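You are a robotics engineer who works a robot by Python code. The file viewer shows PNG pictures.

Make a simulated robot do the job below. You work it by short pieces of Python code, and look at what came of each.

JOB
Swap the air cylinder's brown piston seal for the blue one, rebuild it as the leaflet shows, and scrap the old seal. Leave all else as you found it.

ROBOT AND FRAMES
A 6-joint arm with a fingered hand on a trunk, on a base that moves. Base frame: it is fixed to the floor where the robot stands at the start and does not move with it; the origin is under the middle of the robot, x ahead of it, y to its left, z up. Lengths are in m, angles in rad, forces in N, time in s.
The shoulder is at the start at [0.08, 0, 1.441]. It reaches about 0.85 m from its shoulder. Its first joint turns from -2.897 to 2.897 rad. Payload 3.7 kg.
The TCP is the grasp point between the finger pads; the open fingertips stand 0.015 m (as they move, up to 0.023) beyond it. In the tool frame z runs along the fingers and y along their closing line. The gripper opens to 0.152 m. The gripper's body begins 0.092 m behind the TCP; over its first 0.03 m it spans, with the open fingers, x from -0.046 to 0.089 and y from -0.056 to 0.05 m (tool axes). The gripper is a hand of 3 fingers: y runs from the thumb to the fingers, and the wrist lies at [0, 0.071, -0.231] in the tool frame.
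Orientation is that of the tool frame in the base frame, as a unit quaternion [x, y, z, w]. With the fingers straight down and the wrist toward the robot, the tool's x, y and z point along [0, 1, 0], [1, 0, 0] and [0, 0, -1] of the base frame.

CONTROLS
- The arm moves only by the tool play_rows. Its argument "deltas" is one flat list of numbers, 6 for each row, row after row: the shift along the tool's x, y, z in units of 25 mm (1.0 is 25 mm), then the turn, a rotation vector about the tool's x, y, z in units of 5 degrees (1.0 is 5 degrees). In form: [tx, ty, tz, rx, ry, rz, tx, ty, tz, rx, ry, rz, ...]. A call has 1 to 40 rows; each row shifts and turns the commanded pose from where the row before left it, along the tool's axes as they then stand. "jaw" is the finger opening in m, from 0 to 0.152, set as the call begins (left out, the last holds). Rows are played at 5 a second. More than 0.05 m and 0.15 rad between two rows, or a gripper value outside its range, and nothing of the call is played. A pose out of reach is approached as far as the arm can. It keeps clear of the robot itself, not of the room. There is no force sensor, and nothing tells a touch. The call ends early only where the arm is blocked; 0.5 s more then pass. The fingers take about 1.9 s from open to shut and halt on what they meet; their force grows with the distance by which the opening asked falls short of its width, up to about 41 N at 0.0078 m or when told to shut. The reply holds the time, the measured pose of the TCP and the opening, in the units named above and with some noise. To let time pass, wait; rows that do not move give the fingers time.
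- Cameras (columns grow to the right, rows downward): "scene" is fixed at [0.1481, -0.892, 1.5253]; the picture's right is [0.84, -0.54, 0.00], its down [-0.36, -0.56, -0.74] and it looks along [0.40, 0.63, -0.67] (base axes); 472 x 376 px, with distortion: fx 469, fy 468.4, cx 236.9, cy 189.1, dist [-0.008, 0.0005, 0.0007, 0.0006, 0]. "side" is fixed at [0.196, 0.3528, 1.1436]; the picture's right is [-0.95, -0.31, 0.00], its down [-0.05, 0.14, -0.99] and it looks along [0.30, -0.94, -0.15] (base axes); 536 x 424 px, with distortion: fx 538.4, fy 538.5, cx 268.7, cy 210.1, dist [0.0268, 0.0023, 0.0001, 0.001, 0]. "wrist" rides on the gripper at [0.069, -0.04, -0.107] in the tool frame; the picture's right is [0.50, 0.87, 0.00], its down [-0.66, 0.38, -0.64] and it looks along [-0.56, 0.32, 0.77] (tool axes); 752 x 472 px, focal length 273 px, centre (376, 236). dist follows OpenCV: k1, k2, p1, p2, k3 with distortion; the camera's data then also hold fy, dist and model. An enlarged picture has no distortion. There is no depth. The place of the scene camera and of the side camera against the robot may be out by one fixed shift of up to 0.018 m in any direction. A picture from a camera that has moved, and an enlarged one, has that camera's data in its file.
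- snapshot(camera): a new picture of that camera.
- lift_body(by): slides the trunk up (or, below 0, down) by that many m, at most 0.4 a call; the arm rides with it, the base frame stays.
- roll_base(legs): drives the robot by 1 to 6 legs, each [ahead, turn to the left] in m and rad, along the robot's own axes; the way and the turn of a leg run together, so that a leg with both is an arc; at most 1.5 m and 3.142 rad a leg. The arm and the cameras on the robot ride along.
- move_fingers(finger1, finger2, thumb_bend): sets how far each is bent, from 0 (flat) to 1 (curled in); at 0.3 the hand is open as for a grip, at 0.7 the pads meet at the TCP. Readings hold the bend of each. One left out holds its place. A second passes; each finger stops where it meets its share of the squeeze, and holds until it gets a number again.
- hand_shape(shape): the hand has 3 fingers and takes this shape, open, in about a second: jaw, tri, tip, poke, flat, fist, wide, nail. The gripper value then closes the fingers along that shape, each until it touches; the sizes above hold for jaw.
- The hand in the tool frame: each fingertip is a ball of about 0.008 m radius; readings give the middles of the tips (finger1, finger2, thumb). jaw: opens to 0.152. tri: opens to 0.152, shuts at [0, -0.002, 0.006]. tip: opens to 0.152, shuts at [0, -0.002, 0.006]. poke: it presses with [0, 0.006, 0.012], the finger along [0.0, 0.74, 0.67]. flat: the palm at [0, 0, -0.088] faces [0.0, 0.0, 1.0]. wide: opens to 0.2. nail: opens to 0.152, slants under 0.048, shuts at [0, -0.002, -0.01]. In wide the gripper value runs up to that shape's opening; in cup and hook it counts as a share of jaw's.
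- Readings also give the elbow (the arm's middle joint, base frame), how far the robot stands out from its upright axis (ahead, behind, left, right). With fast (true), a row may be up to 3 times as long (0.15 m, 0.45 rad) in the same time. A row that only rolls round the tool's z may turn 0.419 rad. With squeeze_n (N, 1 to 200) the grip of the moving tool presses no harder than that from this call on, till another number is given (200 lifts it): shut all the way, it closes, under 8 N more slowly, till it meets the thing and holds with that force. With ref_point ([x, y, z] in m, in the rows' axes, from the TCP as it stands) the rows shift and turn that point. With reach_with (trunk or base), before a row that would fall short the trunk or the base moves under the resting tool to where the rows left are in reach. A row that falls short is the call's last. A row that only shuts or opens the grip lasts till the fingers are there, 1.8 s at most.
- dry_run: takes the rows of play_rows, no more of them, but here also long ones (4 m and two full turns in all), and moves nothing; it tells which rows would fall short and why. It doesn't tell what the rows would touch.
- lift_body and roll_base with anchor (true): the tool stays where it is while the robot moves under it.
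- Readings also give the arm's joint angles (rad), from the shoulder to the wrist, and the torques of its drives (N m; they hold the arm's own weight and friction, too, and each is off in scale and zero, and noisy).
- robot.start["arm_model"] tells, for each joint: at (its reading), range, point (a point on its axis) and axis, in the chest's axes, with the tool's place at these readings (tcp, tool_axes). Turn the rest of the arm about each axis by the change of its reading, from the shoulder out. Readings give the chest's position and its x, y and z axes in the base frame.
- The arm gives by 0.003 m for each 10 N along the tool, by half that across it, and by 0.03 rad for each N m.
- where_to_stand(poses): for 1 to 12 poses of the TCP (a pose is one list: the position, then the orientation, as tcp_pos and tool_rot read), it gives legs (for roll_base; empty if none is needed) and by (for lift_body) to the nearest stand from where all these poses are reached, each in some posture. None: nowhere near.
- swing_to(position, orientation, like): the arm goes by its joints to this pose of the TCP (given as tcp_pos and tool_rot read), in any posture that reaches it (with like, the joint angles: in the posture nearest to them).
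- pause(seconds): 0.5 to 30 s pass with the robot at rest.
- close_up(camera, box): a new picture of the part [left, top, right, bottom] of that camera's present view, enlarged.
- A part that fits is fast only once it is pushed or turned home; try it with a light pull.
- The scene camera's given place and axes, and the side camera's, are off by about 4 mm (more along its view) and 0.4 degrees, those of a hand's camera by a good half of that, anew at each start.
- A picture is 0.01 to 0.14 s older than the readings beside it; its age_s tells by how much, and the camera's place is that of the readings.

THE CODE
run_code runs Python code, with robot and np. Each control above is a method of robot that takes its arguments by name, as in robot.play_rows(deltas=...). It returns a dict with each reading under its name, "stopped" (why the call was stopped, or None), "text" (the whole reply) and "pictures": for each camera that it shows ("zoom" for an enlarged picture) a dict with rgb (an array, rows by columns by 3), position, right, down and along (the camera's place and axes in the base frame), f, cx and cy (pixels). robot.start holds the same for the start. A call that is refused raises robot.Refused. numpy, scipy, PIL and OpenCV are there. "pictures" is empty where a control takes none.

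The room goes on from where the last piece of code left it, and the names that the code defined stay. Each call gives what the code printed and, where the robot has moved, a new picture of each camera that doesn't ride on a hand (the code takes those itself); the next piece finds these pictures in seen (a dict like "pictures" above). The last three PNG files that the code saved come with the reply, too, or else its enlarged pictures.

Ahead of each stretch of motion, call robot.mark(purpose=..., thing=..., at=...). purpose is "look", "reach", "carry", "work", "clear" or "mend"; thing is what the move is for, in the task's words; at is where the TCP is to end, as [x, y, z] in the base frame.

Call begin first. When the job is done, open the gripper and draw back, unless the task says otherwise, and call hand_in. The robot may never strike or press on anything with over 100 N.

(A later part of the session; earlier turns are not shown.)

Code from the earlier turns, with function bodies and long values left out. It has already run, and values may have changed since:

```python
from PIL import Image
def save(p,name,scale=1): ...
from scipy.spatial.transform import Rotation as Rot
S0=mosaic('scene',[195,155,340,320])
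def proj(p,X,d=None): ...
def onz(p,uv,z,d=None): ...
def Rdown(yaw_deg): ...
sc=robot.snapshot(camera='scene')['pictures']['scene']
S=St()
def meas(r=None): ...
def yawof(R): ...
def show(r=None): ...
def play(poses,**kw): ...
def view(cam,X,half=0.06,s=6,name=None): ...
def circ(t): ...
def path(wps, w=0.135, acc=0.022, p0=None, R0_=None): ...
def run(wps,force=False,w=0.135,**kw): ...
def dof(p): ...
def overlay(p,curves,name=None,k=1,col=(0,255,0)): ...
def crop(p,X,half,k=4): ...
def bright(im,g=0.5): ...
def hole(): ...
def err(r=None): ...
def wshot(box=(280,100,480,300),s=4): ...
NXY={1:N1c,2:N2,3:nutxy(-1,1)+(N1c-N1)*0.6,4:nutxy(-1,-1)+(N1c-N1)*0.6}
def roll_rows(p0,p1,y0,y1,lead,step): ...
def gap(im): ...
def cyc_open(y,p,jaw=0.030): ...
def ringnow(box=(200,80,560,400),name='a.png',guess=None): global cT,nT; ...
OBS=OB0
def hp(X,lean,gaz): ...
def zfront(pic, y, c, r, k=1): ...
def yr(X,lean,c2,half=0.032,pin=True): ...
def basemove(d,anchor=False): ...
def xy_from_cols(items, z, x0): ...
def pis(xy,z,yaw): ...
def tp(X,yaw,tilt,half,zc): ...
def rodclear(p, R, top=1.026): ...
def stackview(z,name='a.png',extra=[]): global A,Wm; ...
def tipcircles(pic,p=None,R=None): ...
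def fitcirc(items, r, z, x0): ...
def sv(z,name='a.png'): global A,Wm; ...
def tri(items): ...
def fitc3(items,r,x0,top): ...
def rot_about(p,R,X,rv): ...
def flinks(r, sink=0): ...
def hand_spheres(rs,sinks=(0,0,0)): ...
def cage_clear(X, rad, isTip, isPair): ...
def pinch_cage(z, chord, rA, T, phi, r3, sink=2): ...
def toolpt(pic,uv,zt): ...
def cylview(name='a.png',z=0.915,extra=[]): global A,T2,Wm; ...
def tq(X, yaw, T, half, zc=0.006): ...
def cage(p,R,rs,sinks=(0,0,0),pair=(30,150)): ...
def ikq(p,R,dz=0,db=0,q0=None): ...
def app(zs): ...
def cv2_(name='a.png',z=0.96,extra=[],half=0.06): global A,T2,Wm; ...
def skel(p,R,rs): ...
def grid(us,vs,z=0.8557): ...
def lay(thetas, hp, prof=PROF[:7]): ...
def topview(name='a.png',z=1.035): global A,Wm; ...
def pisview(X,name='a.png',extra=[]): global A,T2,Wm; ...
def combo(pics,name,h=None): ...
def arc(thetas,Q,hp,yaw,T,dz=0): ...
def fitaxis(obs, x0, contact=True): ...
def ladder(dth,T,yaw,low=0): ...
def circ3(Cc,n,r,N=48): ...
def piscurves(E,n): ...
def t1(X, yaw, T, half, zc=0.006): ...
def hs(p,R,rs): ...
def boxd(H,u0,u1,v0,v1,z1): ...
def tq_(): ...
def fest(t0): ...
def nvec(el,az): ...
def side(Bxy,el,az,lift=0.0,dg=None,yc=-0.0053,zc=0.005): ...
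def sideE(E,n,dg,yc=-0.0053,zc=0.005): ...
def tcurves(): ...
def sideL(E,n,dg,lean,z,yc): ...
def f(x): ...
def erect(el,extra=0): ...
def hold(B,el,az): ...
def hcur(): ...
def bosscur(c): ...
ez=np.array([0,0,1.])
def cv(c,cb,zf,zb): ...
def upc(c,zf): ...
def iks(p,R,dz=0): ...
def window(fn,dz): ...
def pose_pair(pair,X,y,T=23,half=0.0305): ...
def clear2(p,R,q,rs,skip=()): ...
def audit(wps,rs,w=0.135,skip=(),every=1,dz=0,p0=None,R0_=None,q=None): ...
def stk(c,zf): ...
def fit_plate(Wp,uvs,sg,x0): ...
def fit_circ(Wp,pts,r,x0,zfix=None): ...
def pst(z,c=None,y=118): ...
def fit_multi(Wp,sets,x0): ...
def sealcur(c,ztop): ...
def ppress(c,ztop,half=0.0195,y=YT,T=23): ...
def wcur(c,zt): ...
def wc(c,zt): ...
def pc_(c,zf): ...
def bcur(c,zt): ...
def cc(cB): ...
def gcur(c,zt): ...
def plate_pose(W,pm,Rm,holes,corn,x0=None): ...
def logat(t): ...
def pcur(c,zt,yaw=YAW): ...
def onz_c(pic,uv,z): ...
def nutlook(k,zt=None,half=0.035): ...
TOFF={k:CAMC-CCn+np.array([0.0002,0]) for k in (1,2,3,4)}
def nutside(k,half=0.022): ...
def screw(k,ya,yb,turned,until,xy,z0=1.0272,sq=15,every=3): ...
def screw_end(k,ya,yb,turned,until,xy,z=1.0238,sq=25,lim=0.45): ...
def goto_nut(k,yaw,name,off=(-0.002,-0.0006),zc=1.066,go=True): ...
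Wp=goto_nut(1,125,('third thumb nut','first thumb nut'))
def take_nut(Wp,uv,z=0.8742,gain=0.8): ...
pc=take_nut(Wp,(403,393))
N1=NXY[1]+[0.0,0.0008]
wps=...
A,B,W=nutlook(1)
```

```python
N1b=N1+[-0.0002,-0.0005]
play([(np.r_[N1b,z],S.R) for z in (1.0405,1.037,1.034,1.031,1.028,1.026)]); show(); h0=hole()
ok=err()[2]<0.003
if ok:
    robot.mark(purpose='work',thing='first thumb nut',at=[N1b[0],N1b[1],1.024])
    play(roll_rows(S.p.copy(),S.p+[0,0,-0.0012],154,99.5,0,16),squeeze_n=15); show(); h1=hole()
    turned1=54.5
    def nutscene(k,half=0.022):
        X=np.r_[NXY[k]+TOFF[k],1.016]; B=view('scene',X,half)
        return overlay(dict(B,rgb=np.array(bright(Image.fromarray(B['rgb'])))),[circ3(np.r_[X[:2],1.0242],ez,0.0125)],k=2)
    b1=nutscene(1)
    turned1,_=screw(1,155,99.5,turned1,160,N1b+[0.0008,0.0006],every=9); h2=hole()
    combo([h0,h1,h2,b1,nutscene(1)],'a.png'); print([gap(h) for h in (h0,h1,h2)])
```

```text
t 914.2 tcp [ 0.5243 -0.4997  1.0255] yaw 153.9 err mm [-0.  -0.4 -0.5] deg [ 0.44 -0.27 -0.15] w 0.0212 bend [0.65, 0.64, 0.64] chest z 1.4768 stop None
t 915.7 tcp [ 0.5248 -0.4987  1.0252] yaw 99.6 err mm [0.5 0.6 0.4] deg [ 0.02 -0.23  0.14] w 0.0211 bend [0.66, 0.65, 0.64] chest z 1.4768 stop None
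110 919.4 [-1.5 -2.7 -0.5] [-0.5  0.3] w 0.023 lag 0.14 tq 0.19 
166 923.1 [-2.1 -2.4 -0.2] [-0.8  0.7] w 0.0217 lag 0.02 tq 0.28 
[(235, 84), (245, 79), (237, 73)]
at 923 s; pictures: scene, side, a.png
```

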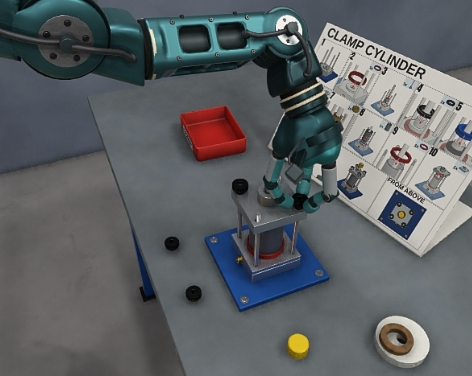

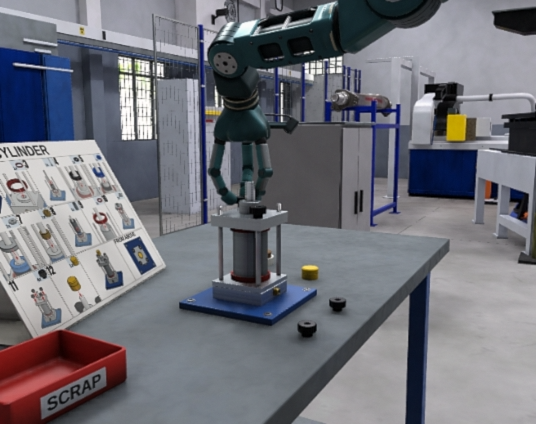

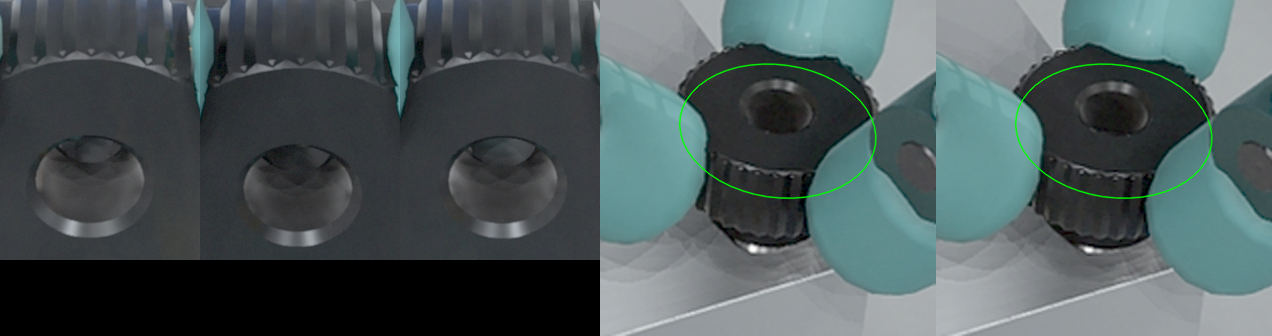

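```python
N1c=N1b+[0.0008,0.0006]
turned1,_=screw(1,155,99.5,turned1,1040,N1c,every=99); h3=hole(); print(gap(h3))
X1=np.r_[NXY[1]+TOFF[1],1.016]
cands=[]
for n_,v in list(globals().items()):
    if isinstance(v,dict) and 'rgb' in v and 'position' in v and np.linalg.norm(np.array(v['position'])-sc['position'])<0.05:
        uv=proj(v,X1,dof(v))[0]
        if 0<uv[0]<v['rgb'].shape[1] and 0<uv[1]<v['rgb'].shape[0]: cands.append((n_,v['rgb'].shape,round(v['f'])))
print(cands); combo([h3,nutscene(1)],'a.png')
```

```text
221 927.3 [-0.6 -2.2 -0. ] [-0.5  1.2] w 0.0201 lag 0.37 tq 0.15 
276 931.7 [-2.  -2.4 -0.5] [-1.3  1.2] w 0.0228 lag 0.14 tq 0.34 
332 935.4 [-1.4 -2.5 -0.4] [-0.7  0.6] w 0.0223 lag -0.10 tq 0.17 
388 939.2 [-2.5 -3.2 -0.3] [-1.3  1.3] w 0.0212 lag 0.02 tq 0.18 
443 942.9 [-1.5 -1.8 -0.7] [-0.1 -0.4] w 0.0219 lag -0.21 tq 0.16 
498 946.8 [-1.8 -2.5  0.3] [-1.4  0.7] w 0.0209 lag 0.14 tq 0.44 
554 950.5 [-1.2 -3.3 -0.4] [-0.9  1.1] w 0.0221 lag 0.02 tq 0.4 
610 954.4 [-3.3 -4.  -0.5] [-1.5  0.4] w 0.0227 lag 0.02 tq 0.48 
665 958.1 [-1.9 -3.1  0.6] [-1.5  0.6] w 0.0209 lag -0.32 tq 0.41 
720 961.8 [-1.4 -1.9  0.6] [-0.2  0.8] w 0.0227 lag 0.02 tq 0.13 
776 965.5 [-1.1 -2.2  1.7] [-0.   0.3] w 0.0195 lag -0.10 tq 0.01 
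832 969.1 [-1.  -3.1  0.6] [-0.5  0.7] w 0.0201 lag -0.32 tq 0.25 
887 972.8 [-2.  -1.9 -0.5] [-0.6 -0.4] w 0.0233 lag 0.02 tq 0.19 
942 977.1 [-1.4 -2.1  1.1] [-0.5  1.1] w 0.0223 lag 0.14 tq 0.32 
998 980.9 [-1.3 -3.4  0.8] [-0.1  0.4] w 0.0219 lag -0.21 tq 0.25 
1054 985.5 [-1.1 -2.9 -0. ] [ 0.1 -0.2] w 0.0217 lag 0.02 tq 0.2 
(228, 50)
[('S0', (990, 870, 3), 2814), ('sc', (376, 472, 3), 469), ('st', (376, 472, 3), 469), ('B', (270, 270, 3), 2814), ('S0n', (192, 192, 3), 2814), ('Sc', (1000, 1200, 3), 1876), ('L', (1440, 1242, 3), 2814), ('T2', (456, 456, 3), 2814)]
at 986 s; pictures: scene, side, a.png
```

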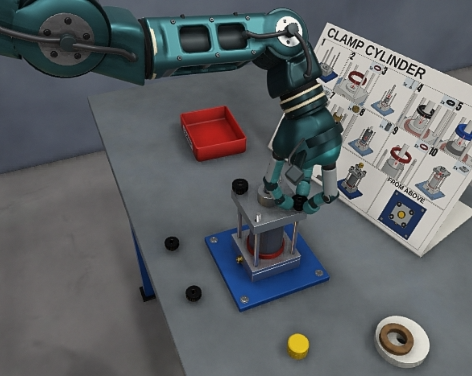

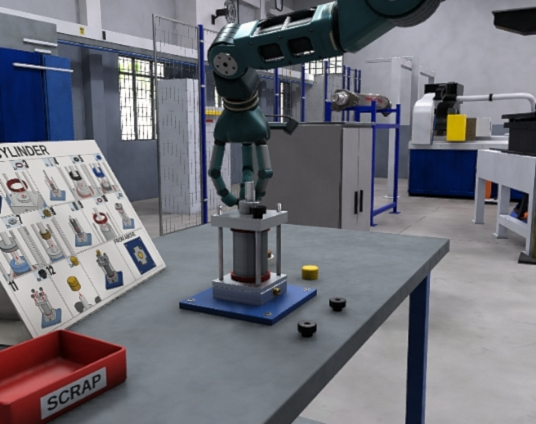

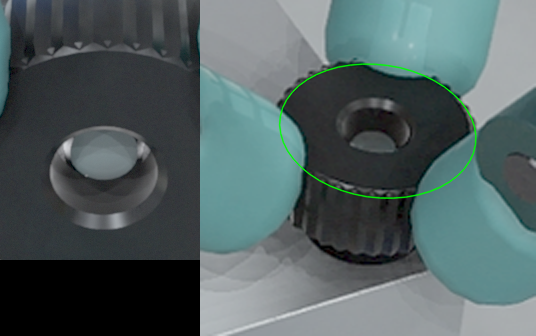

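```python
def cmp_scene(k,name='a.png',extra=()):
    X=np.r_[NXY[k]+TOFF[k],1.016]; B=view('scene',X,0.028)
    ims=[np.array(bright(crop(p,X,70,5))) for p in (S0,B)]
    for im in ims:
        for y in range(0,700,50): im[y,::6]=(0,255,0)
    combo([Image.fromarray(i) for i in ims]+list(extra),name); return B
B1=cmp_scene(1)
```

```text
at 986 s; pictures: a.png
```

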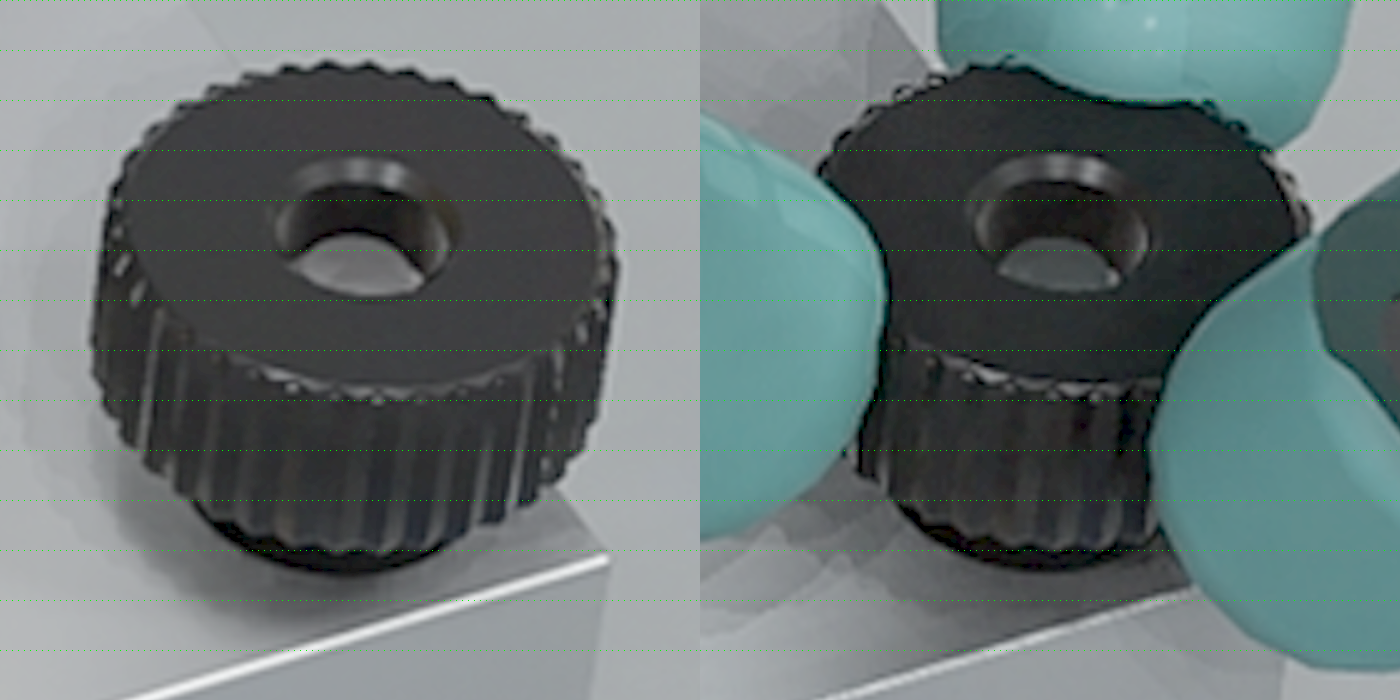

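```python
turned1,new,hs1=screw_end(1,155,99.5,turned1,1150,N1c,z=1.024,sq=25)
B1=cmp_scene(1); combo([h3]+hs1,'b.png'); print([gap(h) for h in hs1],S.r['joint torques'])
```

```text
1109 989.7 [-0.7 -2.   0.5] [-0.6  1.8] w 0.0201 lag 0.02 tq 0.29 
1164 994.1 [-1.  -2.9  2. ] [-0.9  1.1] w 0.0195 lag 0.02 tq 0.42 
[(230, 48), (230, 47)] [-0.16, 20.63, -0.08, 6.24, -0.59, 0.84, 0.42]
at 994 s; pictures: scene, side, a.png, b.png
```

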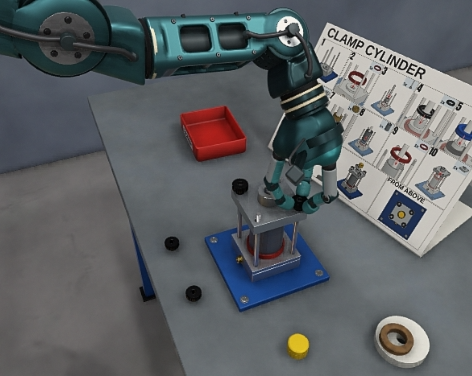

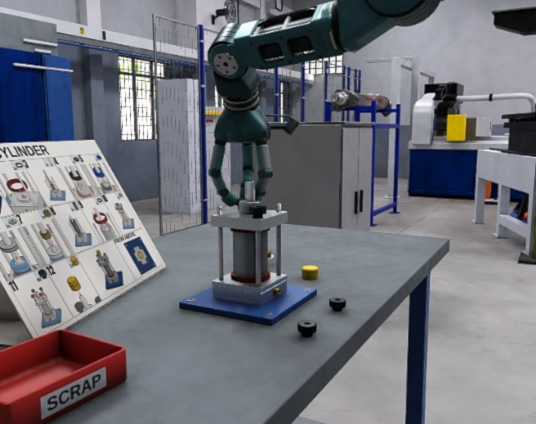

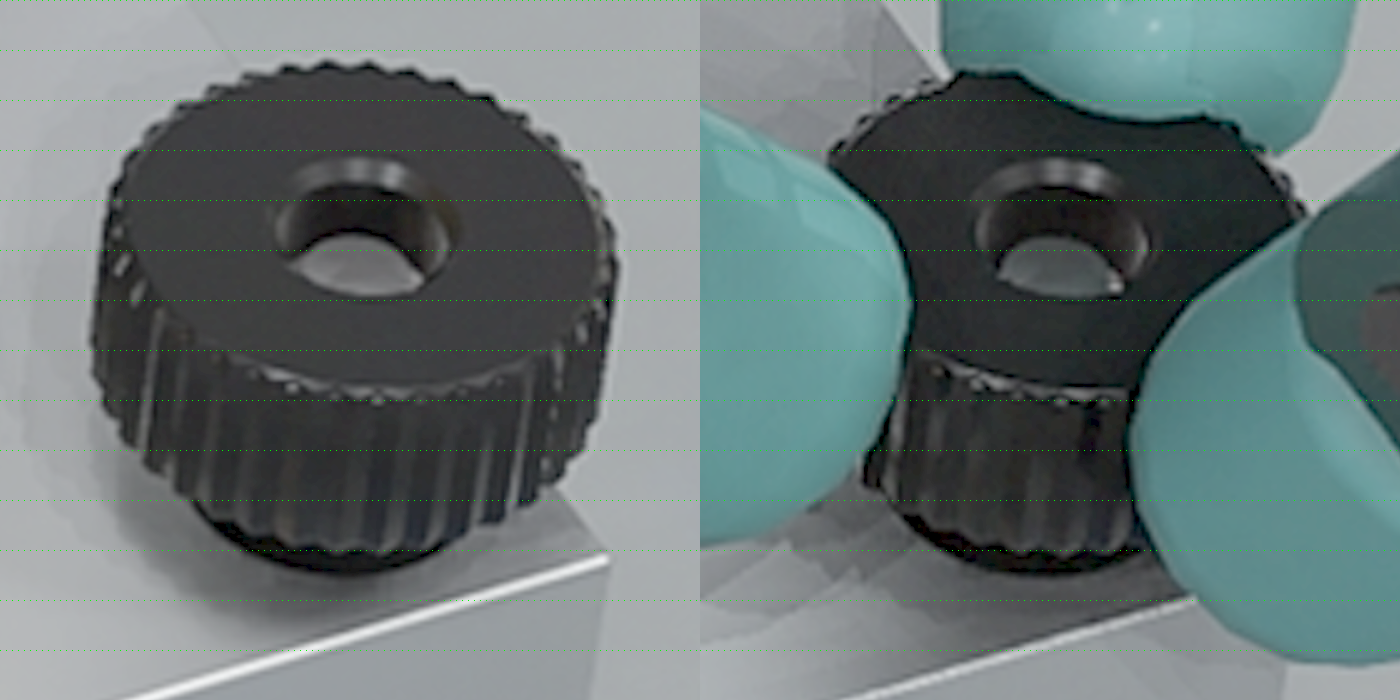

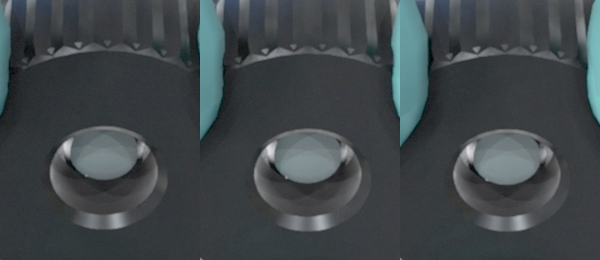

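```python
def knurl():
    z=robot.close_up(camera='wrist',box=[378-62.7,205-39.3,378+62.7,205+39.3])['pictures']['zoom']
    return bright(Image.fromarray(z['rgb'][236-160:236+160,376-170:376+170]))
def tighten(k,ya,yb,xy,z=1.024,sq=25,first_open=True):
    if first_open: cyc_open(ya,np.r_[xy,z],jaw=0.031)
    play([(S.p,S.R)]*3,jaw=0.0,squeeze_n=sq); k0=knurl(); t0=S.r['joint torques'][-1]
    play(roll_rows(S.p.copy(),S.p.copy(),yawof(S.R),yb,0,12)); k1=knurl()
    d=np.degrees(Rot.from_matrix(meas()[1]@S.R.T).as_rotvec())[2]
    print(S.r['time_s'],(err()*1000).round(1),'w',S.r['gripper_width'],'lag %.2f'%d,'tq',t0,S.r['joint torques'][-1],S.r['stopped'] or '',S.r['fingertips'])
    return k0,k1
k0,k1=tighten(1,155,110,N1c,sq=25); turned1+=45
B1=cmp_scene(1); combo([k0.resize((680,640)),k1.resize((680,640))],'b.png')
```

```text
1000.4 [-1.8 -2.8  5.7] w 0.0216 lag 0.15 tq 0.16 0.29  [[0.0134, 0.0062, 0.005], [-0.0127, 0.0071, 0.0036], [-0.0002, -0.0109, 0.0016]]
at 1000 s; pictures: scene, side, a.png, b.png
```

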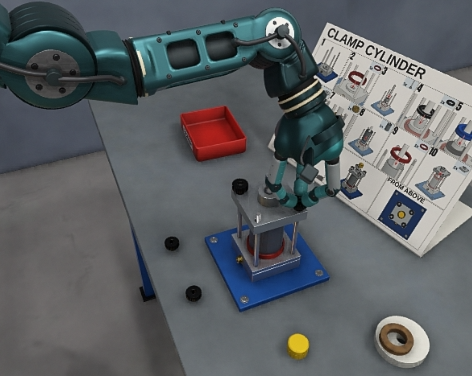

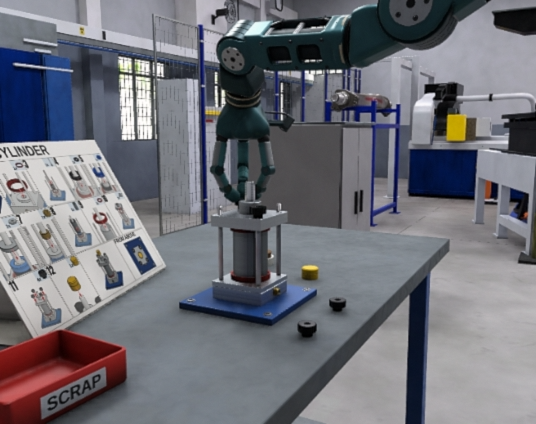

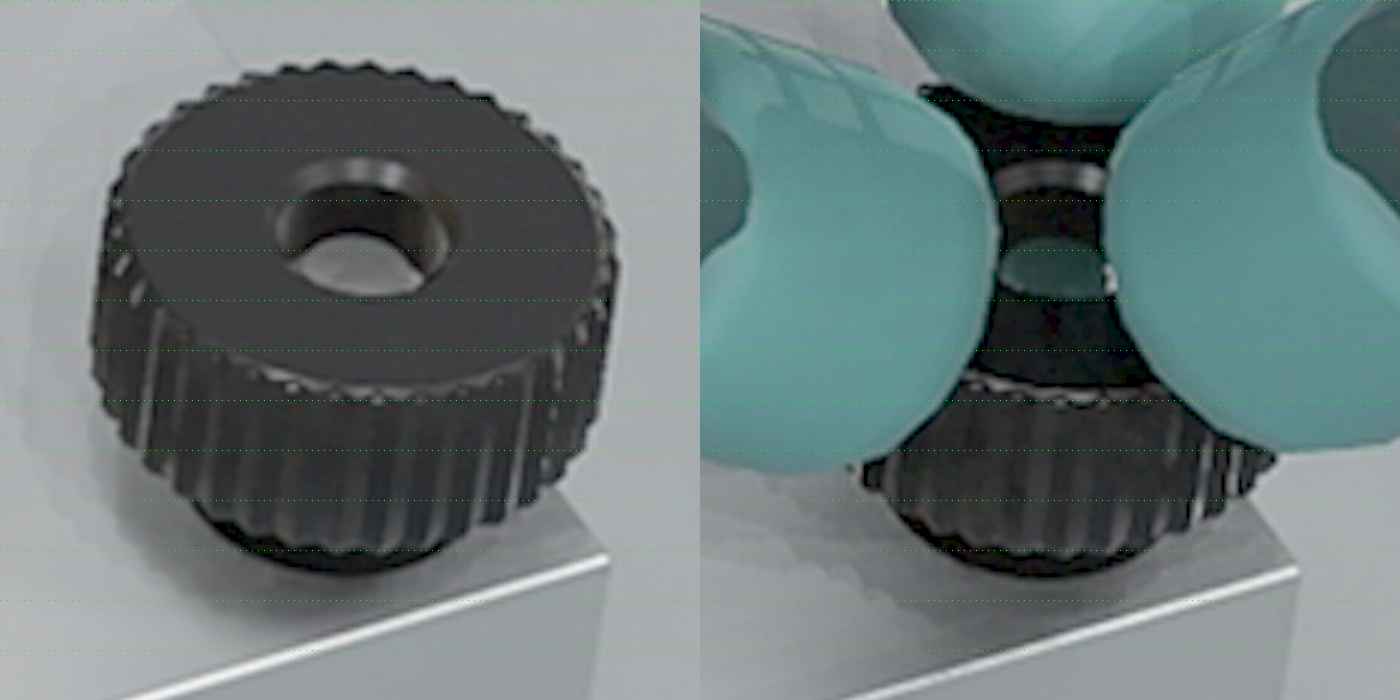

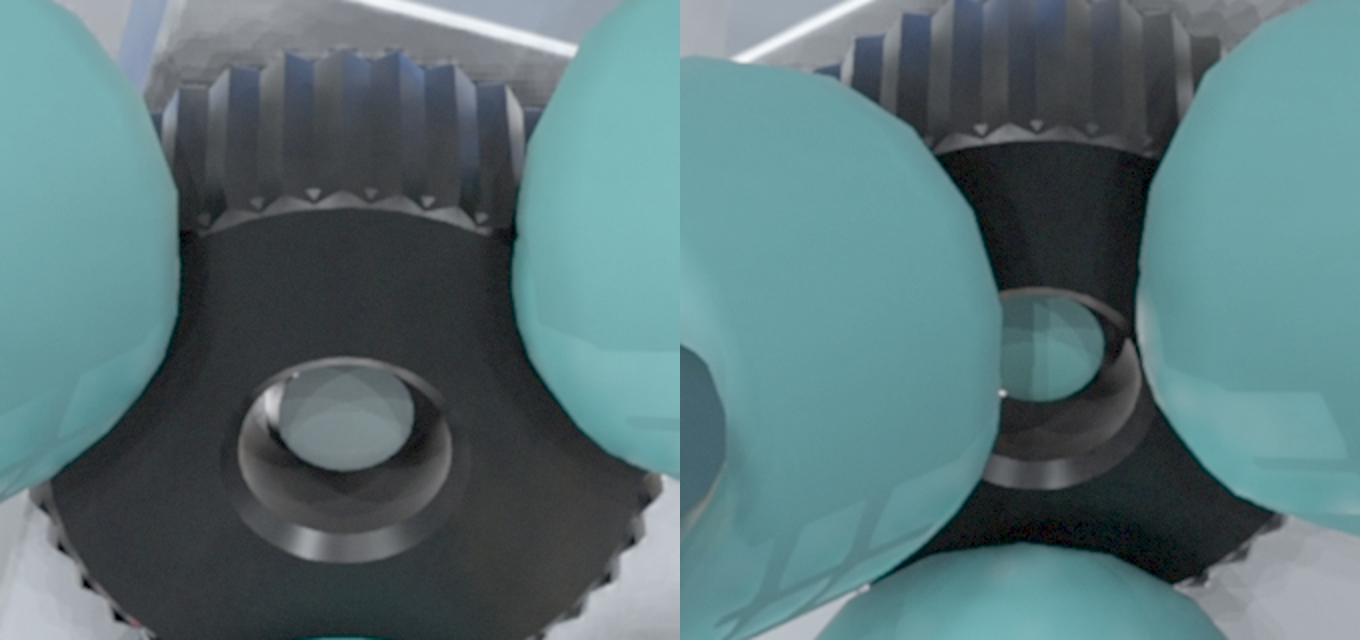

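```python
robot.mark(purpose='work',thing='first thumb nut',at=[N1c[0],N1c[1],1.0212])
pa=np.r_[N1c,1.0285]
play([(np.r_[N1c,1.027],S.R),(pa,S.R),(pa,Rdown(118)),(np.r_[N1c,1.027],Rdown(130)),(np.r_[N1c,1.0235],Rdown(141)),(np.r_[N1c,1.0212],Rdown(145))],jaw=0.032); show()
k0,k1=tighten(1,145,122,N1c,sq=25,first_open=False)
B1=cmp_scene(1); combo([k0.resize((680,640)),k1.resize((680,640))],'b.png')
```

```text
Traceback (most recent call last):
  File "code321", line 3, in <module>
    play([(np.r_[N1c,1.027],S.R),(pa,S.R),(pa,Rdown(118)),(np.r_[N1c,1.027],Rdown(130)),(np.r_[N1c,1.0235],Rdown(141)),(np.r_[N1c,1.0212],Rdown(145))],jaw=0.032); show()
    ~~~~^^^^^^^^^^^^^^^^^^^^^^^^^^^^^^^^^^^^^^^^^^^^^^^^^^^^^^^^^^^^^^^^^^^^^^^^^^^^^^^^^^^^^^^^^^^^^^^^^^^^^^^^^^^^^^^^^^^^^^^^^^^^^^^^^^^^^^^^^^^^^^^^^^^^^^^^^
  File "code16", line 59, in play
    r=robot.play_rows(deltas=rows_from(part),**kw); kw.pop('jaw',None)
Refused: row 5 steps farther than a row can; nothing moved
at 1000 s; pictures: scene, side
```

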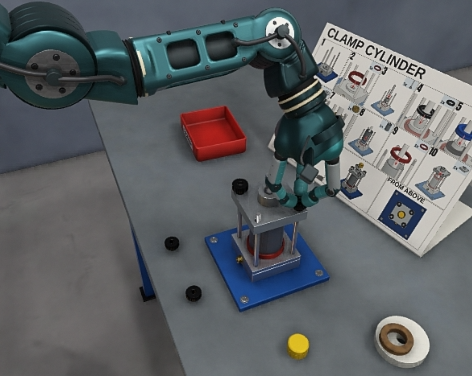

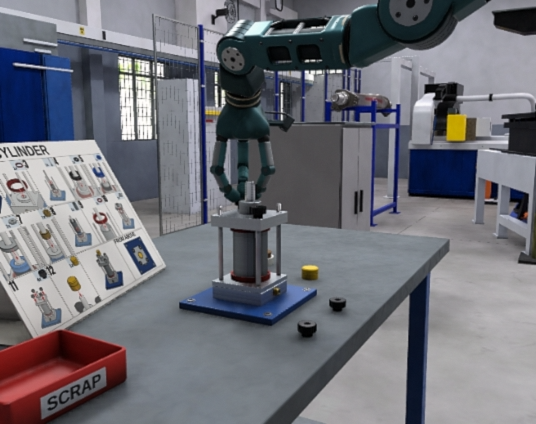

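```python
play([(np.r_[N1c,z],Rdown(y)) for z,y in ((1.026,110),(1.027,110),(1.027,113),(1.026,121),(1.0245,129),(1.0225,137),(1.0212,143))],jaw=0.032); show()
k0,k1=tighten(1,143,120,N1c,sq=25,first_open=False)
B1=cmp_scene(1); combo([k0.resize((680,640)),k1.resize((680,640))],'b.png')
```

```text
t 1002.9 tcp [ 0.5254 -0.4997  1.021 ] yaw 143.0 err mm [ 0.3 -1.  -0.2] deg [ 0.21  0.1  -0.02] w 0.0328 bend [0.62, 0.61, 0.62] chest z 1.4757 stop None
1005.5 [-1.6 -2.2  0.8] w 0.0208 lag 0.13 tq 0.08 0.45  [[0.0156, 0.0081, 0.0044], [-0.0158, 0.0086, 0.0051], [-0.0004, -0.0158, 0.0052]]
at 1005 s; pictures: scene, side, a.png, b.png
```

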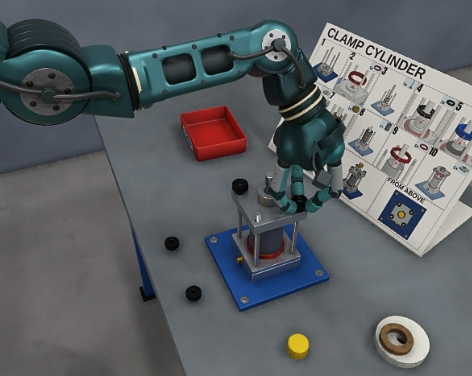

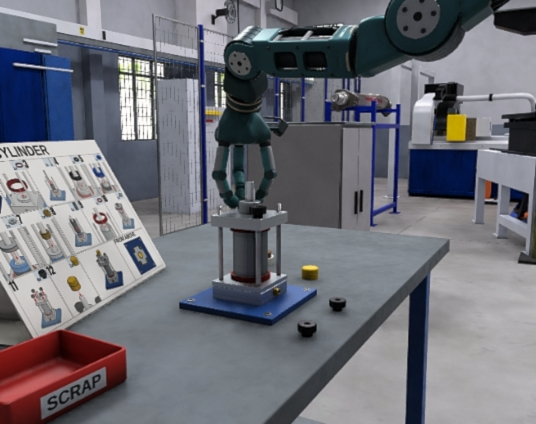

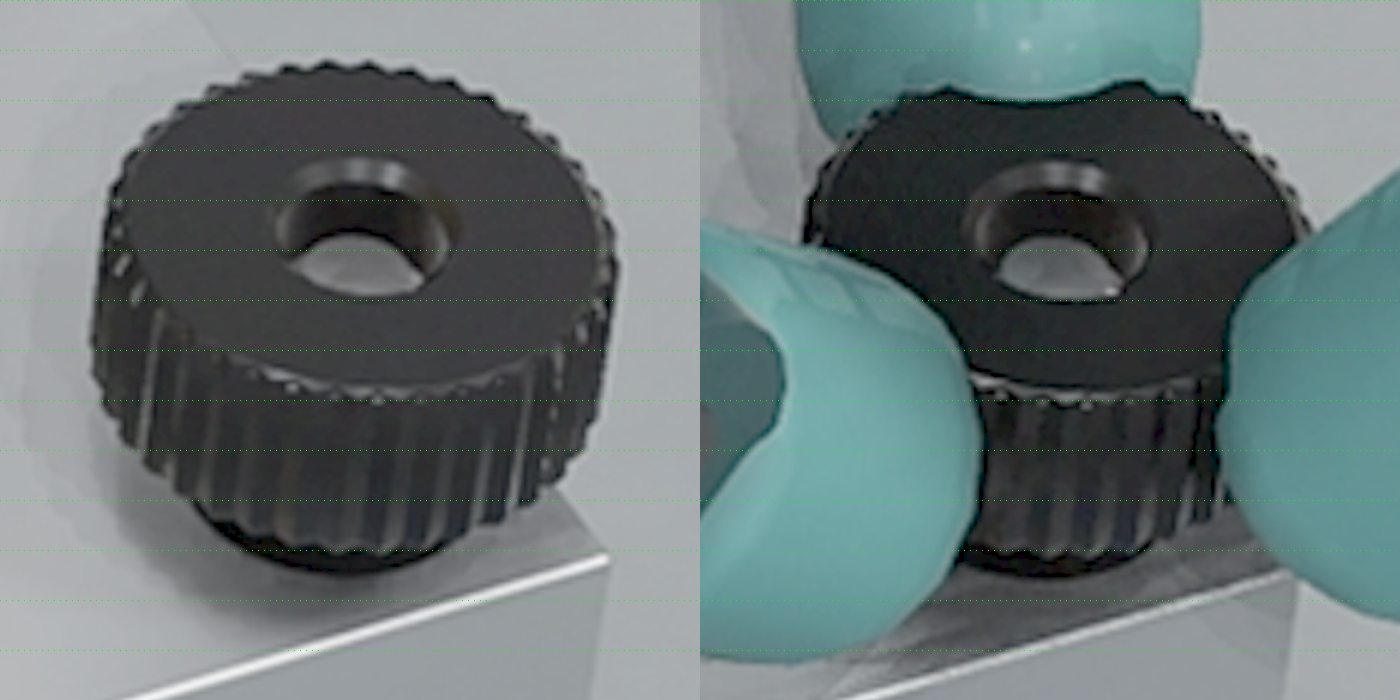

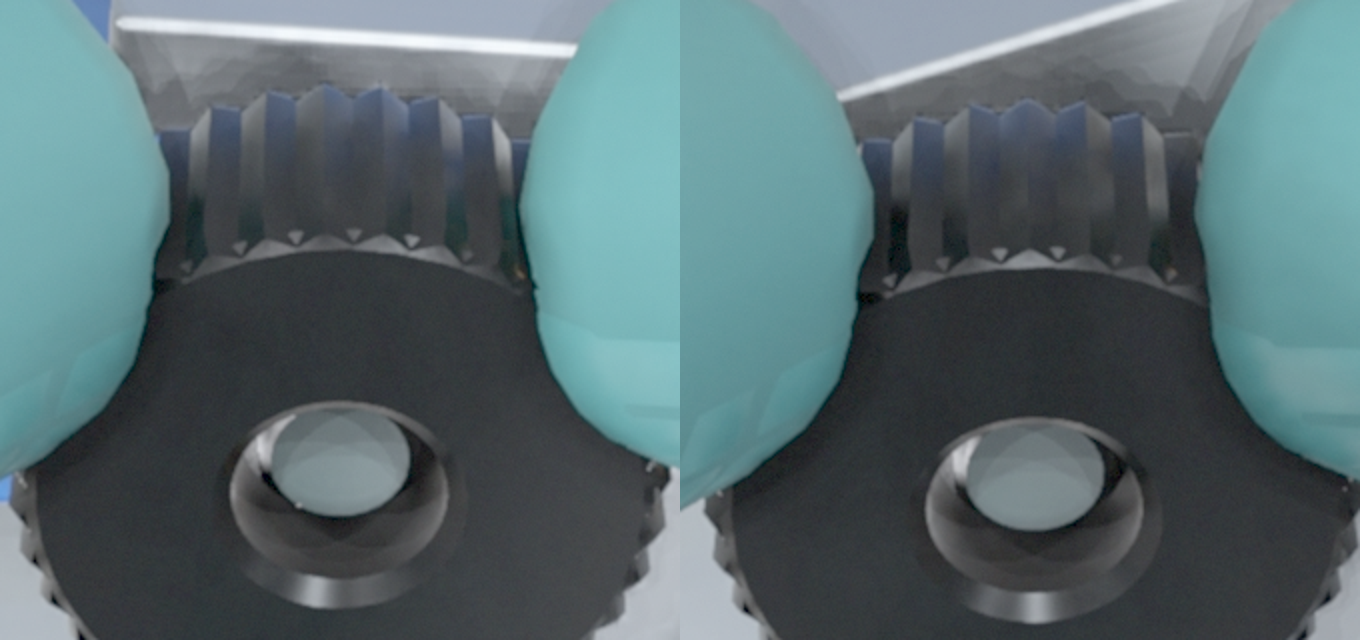

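```python
OBS.pop('nut1',None)
goto_nut(4,135,None,zc=1.10,go=False)
```

```text
15 rows cyl1 cyl22 rod36 rod32 rod27 rod45 cyl63 cyl82 cyl95 cyl80 cyl61 cyl54 cyl54 tabl46 tabl22
q range [-0.47  0.21  0.    0.85 -0.58 -1.8  -2.46] [-0.15  0.85  0.    1.9  -0.51 -1.2  -2.11] max step 0.21
[(525, -499, 1022), (525, -499, 1022), (525, -499, 1041), (525, -499, 1062), (525, -499, 1083), (511, -484, 1100), (484, -457, 1100), (456, -430, 1100), (429, -402, 1100), (402, -375, 1100), (379, -351, 1085), (370, -343, 1052), (370, -342, 1019), (370, -342, 985), (370, -342, 951), (370, -342, 917), (370, -342, 893)]
at 1005 s; pictures: none, as the robot has not moved
```

```python
Wp=goto_nut(4,135,('first thumb nut','fourth thumb nut'),zc=1.092)
```

```text
14 rows cyl1 cyl23 rod34 rod19 rod27 cyl52 cyl65 cyl87 cyl82 cyl62 cyl54 cyl54 tabl47 tabl22
q range [-0.47  0.21  0.    0.85 -0.58 -1.78 -2.45] [-0.15  0.84  0.    1.88 -0.51 -1.2  -2.11] max step 0.23
[(525, -499, 1022), (525, -499, 1022), (525, -499, 1041), (525, -499, 1063), (523, -496, 1086), (498, -471, 1092), (470, -443, 1092), (442, -415, 1092), (414, -386, 1092), (387, -359, 1086), (372, -344, 1057), (370, -342, 1022), (370, -342, 987), (370, -342, 952), (370, -342, 918), (370, -342, 893)]
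t 1010.9 tcp [ 0.3712 -0.3422  0.894 ] yaw 135.0 err mm [1.2 0.2 1. ] deg [0.36 0.03 0.03] w 0.0352 bend [0.61, 0.61, 0.61] chest z 1.4751 stop None
at 1011 s; pictures: scene, side, a.png
```

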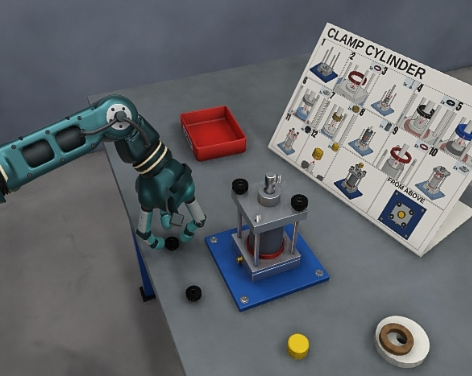

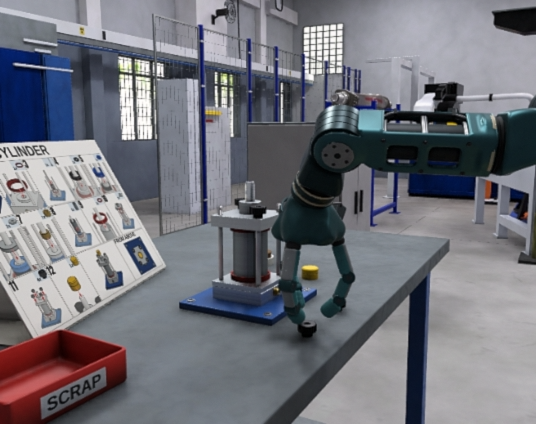

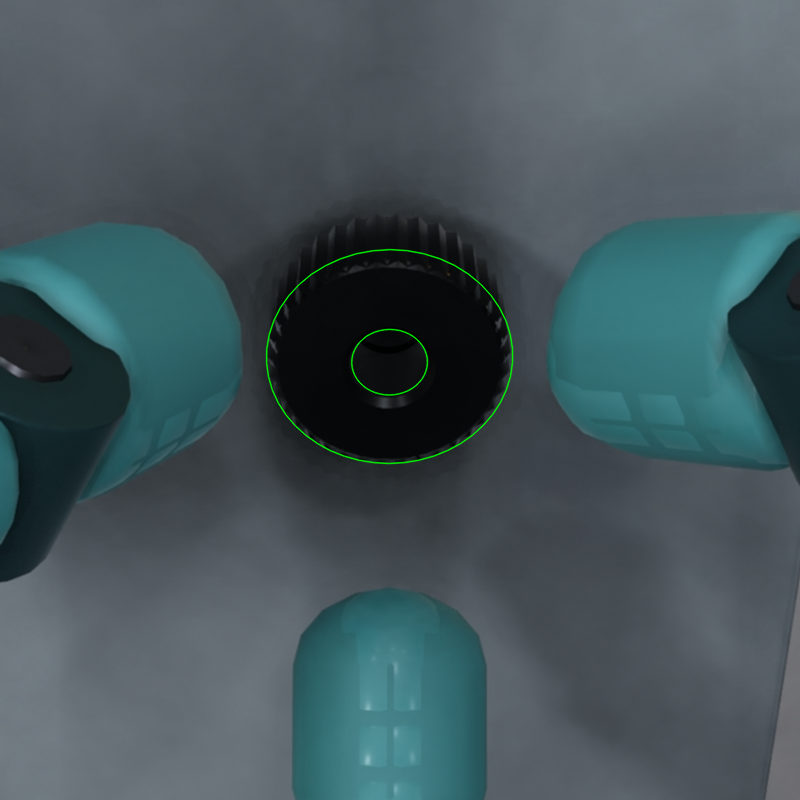

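```python
pc=take_nut(Wp,(389,368),z=0.8725)
W=wshot((300,120,460,280),5); save(W,'a.png')
N4=NXY[4]+[0.0,0.0006]
wps=[(np.r_[pc[:2],1.072],Rdown(143),0.06,0.035),(np.r_[N4+[-0.04,0.02],1.068],Rdown(153),0.02,0.035),(np.r_[N4,1.064],Rdown(156),0.014,0.025),(np.r_[N4,1.0425],Rdown(156),0,0.010)]
Q=audit(wps,[0.02]*3,skip=('nut4',))
print([tuple((p*1000).round().astype(int).tolist()) for p,_ in path(wps)])
print(cage(np.r_[N4,1.024],Rdown(156),[24]*3),cage(np.r_[N4,1.024],Rdown(122),[24]*3))
```

```text
offset [0.1 0.5]
t 1012.1 tcp [ 0.3716 -0.3422  0.8746] yaw 134.9 err mm [ 1.5 -0.4  2.1] deg [ 0.36  0.03 -0.08] w 0.0352 bend [0.61, 0.61, 0.61] chest z 1.4751 stop None
t 1013.7 tcp [ 0.3711 -0.3411  0.874 ] yaw 135.0 err mm [1.  0.7 2. ] deg [0.36 0.03 0.03] w 0.0227 bend [0.65, 0.65, 0.64] chest z 1.4751 stop None
centre [0.9 0.1] 18.186741024418442
13 rows tabl26 cyl54 cyl54 cyl55 cyl66 cyl75 cyl63 cyl45 cyl33 cyl26 cyl23 cyl11 cyl2
q range [-0.46  0.2   0.    1.41 -0.58 -1.64 -2.99] [-0.07  0.52  0.    1.91 -0.11 -1.2  -2.13] max step 0.14
[(370, -342, 897), (370, -342, 930), (370, -342, 964), (370, -342, 997), (371, -344, 1031), (377, -359, 1059), (387, -388, 1070), (399, -420, 1069), (411, -451, 1068), (430, -472, 1067), (450, -483, 1063), (456, -486, 1052), (456, -486, 1042)]
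{'tie': 11.4, 'rod': 23.9, 'block': 111.1, 'gask': 102.9, 'plate': 142.8, 'table': 153.1, 'stack': 70.9} {'tie': 11.1, 'rod': 5.2, 'block': 111.1, 'gask': 102.5, 'plate': 142.8, 'table': 153.1, 'stack': 75.0}
at 1014 s; pictures: scene, side, a.png
```

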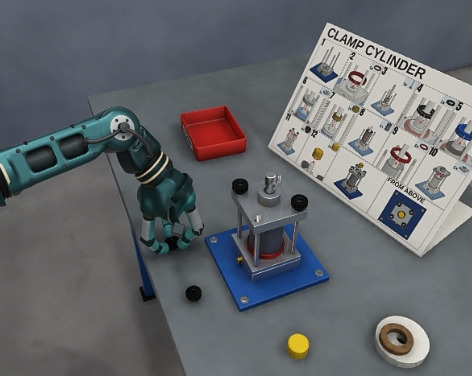

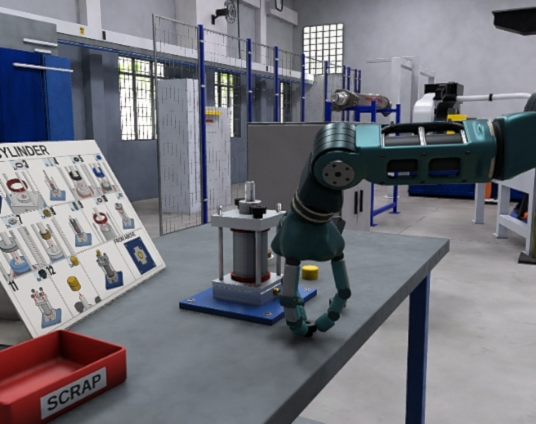

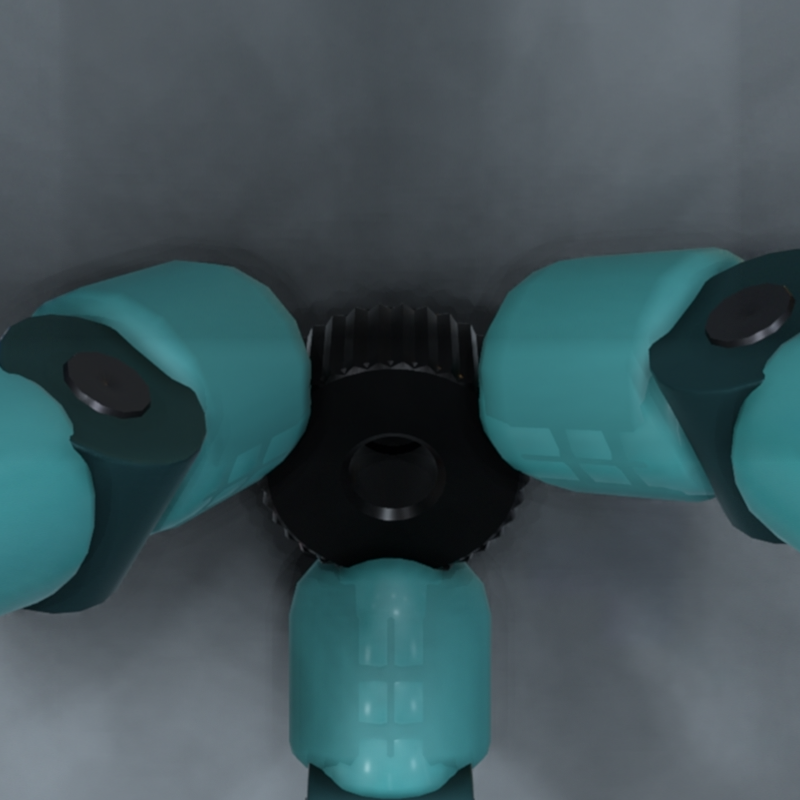

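```python
robot.mark(purpose='carry',thing='fourth thumb nut',at=[N4[0],N4[1],1.028])
wps=[(np.r_[pc[:2],1.072],Rdown(143),0.06,0.033),(np.r_[N4+[-0.04,0.02],1.068],Rdown(151.5),0.02,0.033),(np.r_[N4,1.064],Rdown(155),0.014,0.025),(np.r_[N4,1.0435],Rdown(155.5),0,0.010)]
run(wps); print(S.r['fingertips']); A,B,W=nutlook(4,meas()[0][2]+0.0008)
```

```text
t 1016.9 tcp [ 0.4584 -0.4854  1.0441] yaw 155.2 err mm [2.1 0.4 0.6] deg [ 0.19 -0.29 -0.25] w 0.0226 bend [0.65, 0.65, 0.64] chest z 1.4751 stop None
[[0.0168, 0.0089, 0.0055], [-0.0153, 0.0085, 0.0054], [-0.0003, -0.018, 0.0056]]
at 1017 s; pictures: scene, side, a.png, b.png
```

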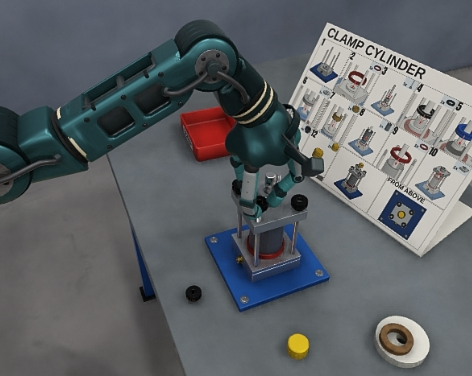

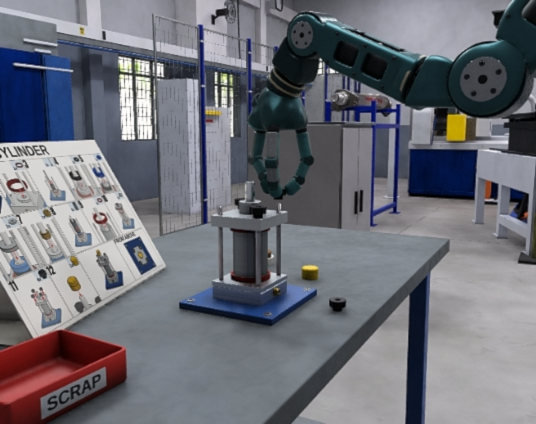

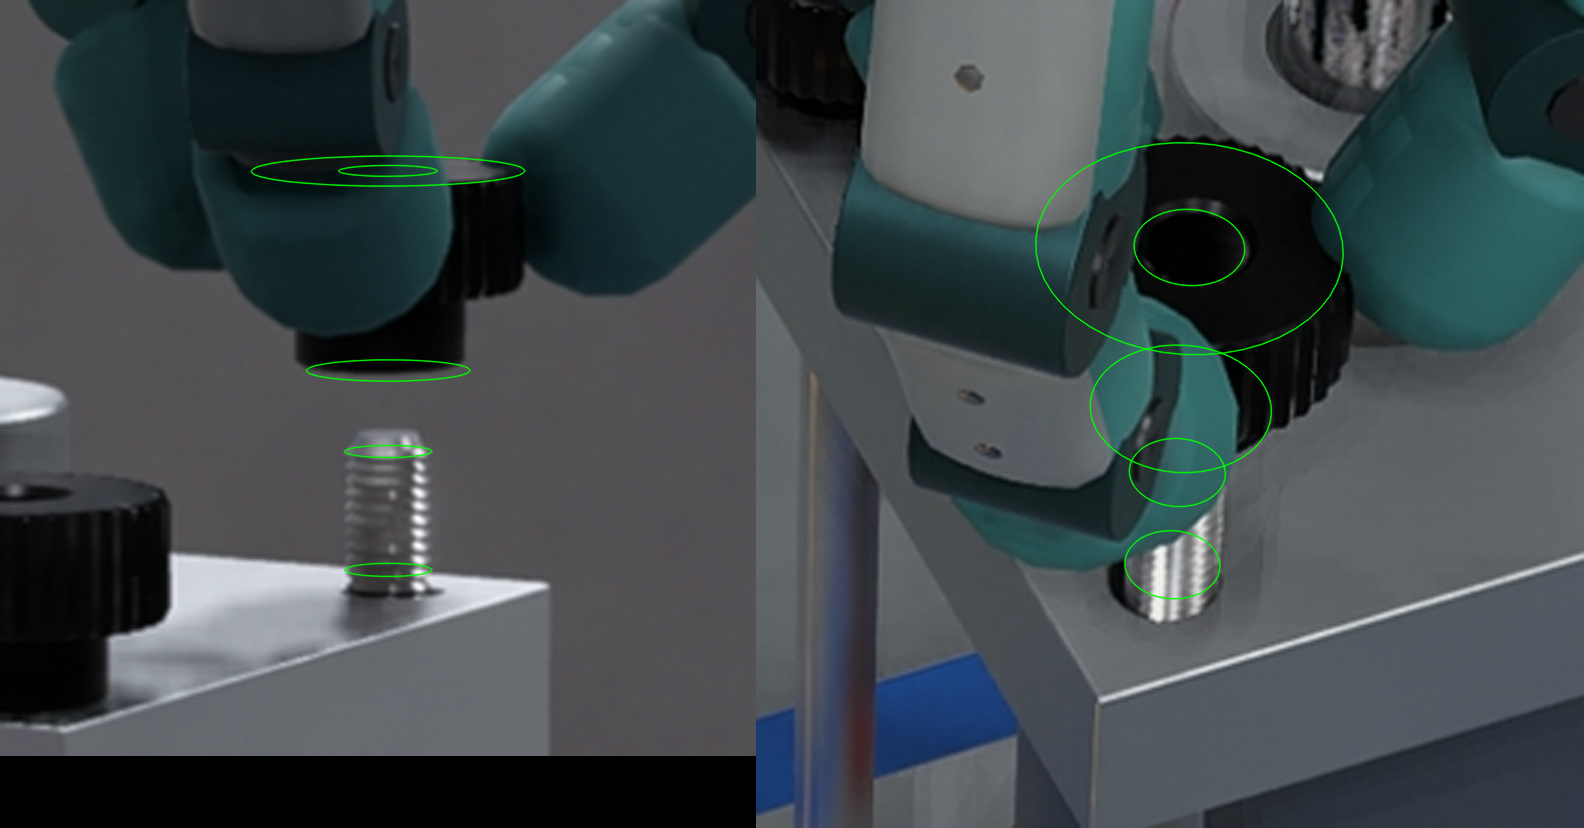

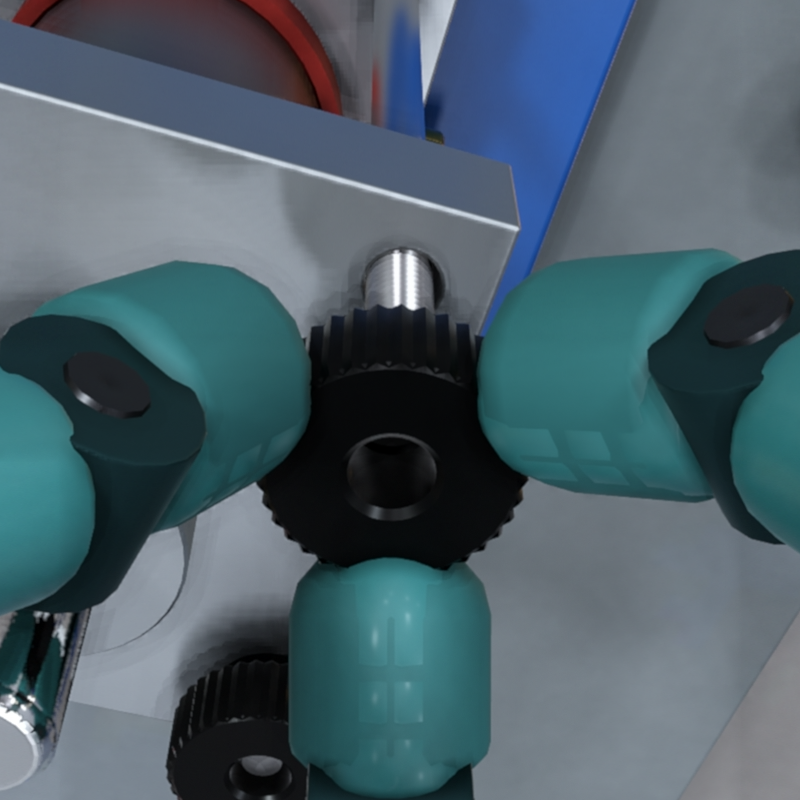

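```python
N4b=N4+[-0.0008,0.0]
play([(np.r_[N4b,z],S.R) for z in (1.041,1.0375,1.034,1.031,1.028,1.026)]); show(); h0=hole(); s0=nutside(4)
if err()[2]<0.003:
    robot.mark(purpose='work',thing='fourth thumb nut',at=[N4b[0],N4b[1],1.023])
    play(roll_rows(S.p.copy(),S.p+[0,0,-0.0012],155.5,121.5,0,16),squeeze_n=15); show(); h1=hole(); s1=nutside(4)
    turned4=34
    turned4,new=screw(4,156.5,121.5,turned4,160,N4b+[0.0008,0.0008],z0=1.0258,every=9); h2=hole()
    combo([h0,h1,h2,s0,s1]+new,'a.png'); print([gap(h) for h in (h0,h1,h2)])
```

```text
t 1018.4 tcp [ 0.4571 -0.4857  1.0272] yaw 155.2 err mm [1.6 0.1 1.2] deg [ 0.12 -0.19 -0.25] w 0.0231 bend [0.65, 0.65, 0.64] chest z 1.4751 stop None
t 1019.5 tcp [ 0.4572 -0.4857  1.0267] yaw 121.2 err mm [1.7 0.1 1.9] deg [ 0.42 -0.24 -0.29] w 0.023 bend [0.65, 0.65, 0.64] chest z 1.4751 stop None
69 1023.5 [ 0.2 -2.   0.7] [1.6 0.2] w 0.0213 lag -0.07 tq -0.01 
104 1026.4 [-0.  -2.   0.3] [1.2 0.2] w 0.0215 lag -0.29 tq 0.2 
139 1029.5 [-0.4 -3.8  1.2] [-0.4  0.6] w 0.0199 lag -0.07 tq 0.28 
174 1032.5 [ 0.2 -3.   1.6] [ 1.  -0.4] w 0.0226 lag -0.07 tq 0.11 
[(216, 73), (220, 80), (224, 74)]
at 1032 s; pictures: scene, side, a.png
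```

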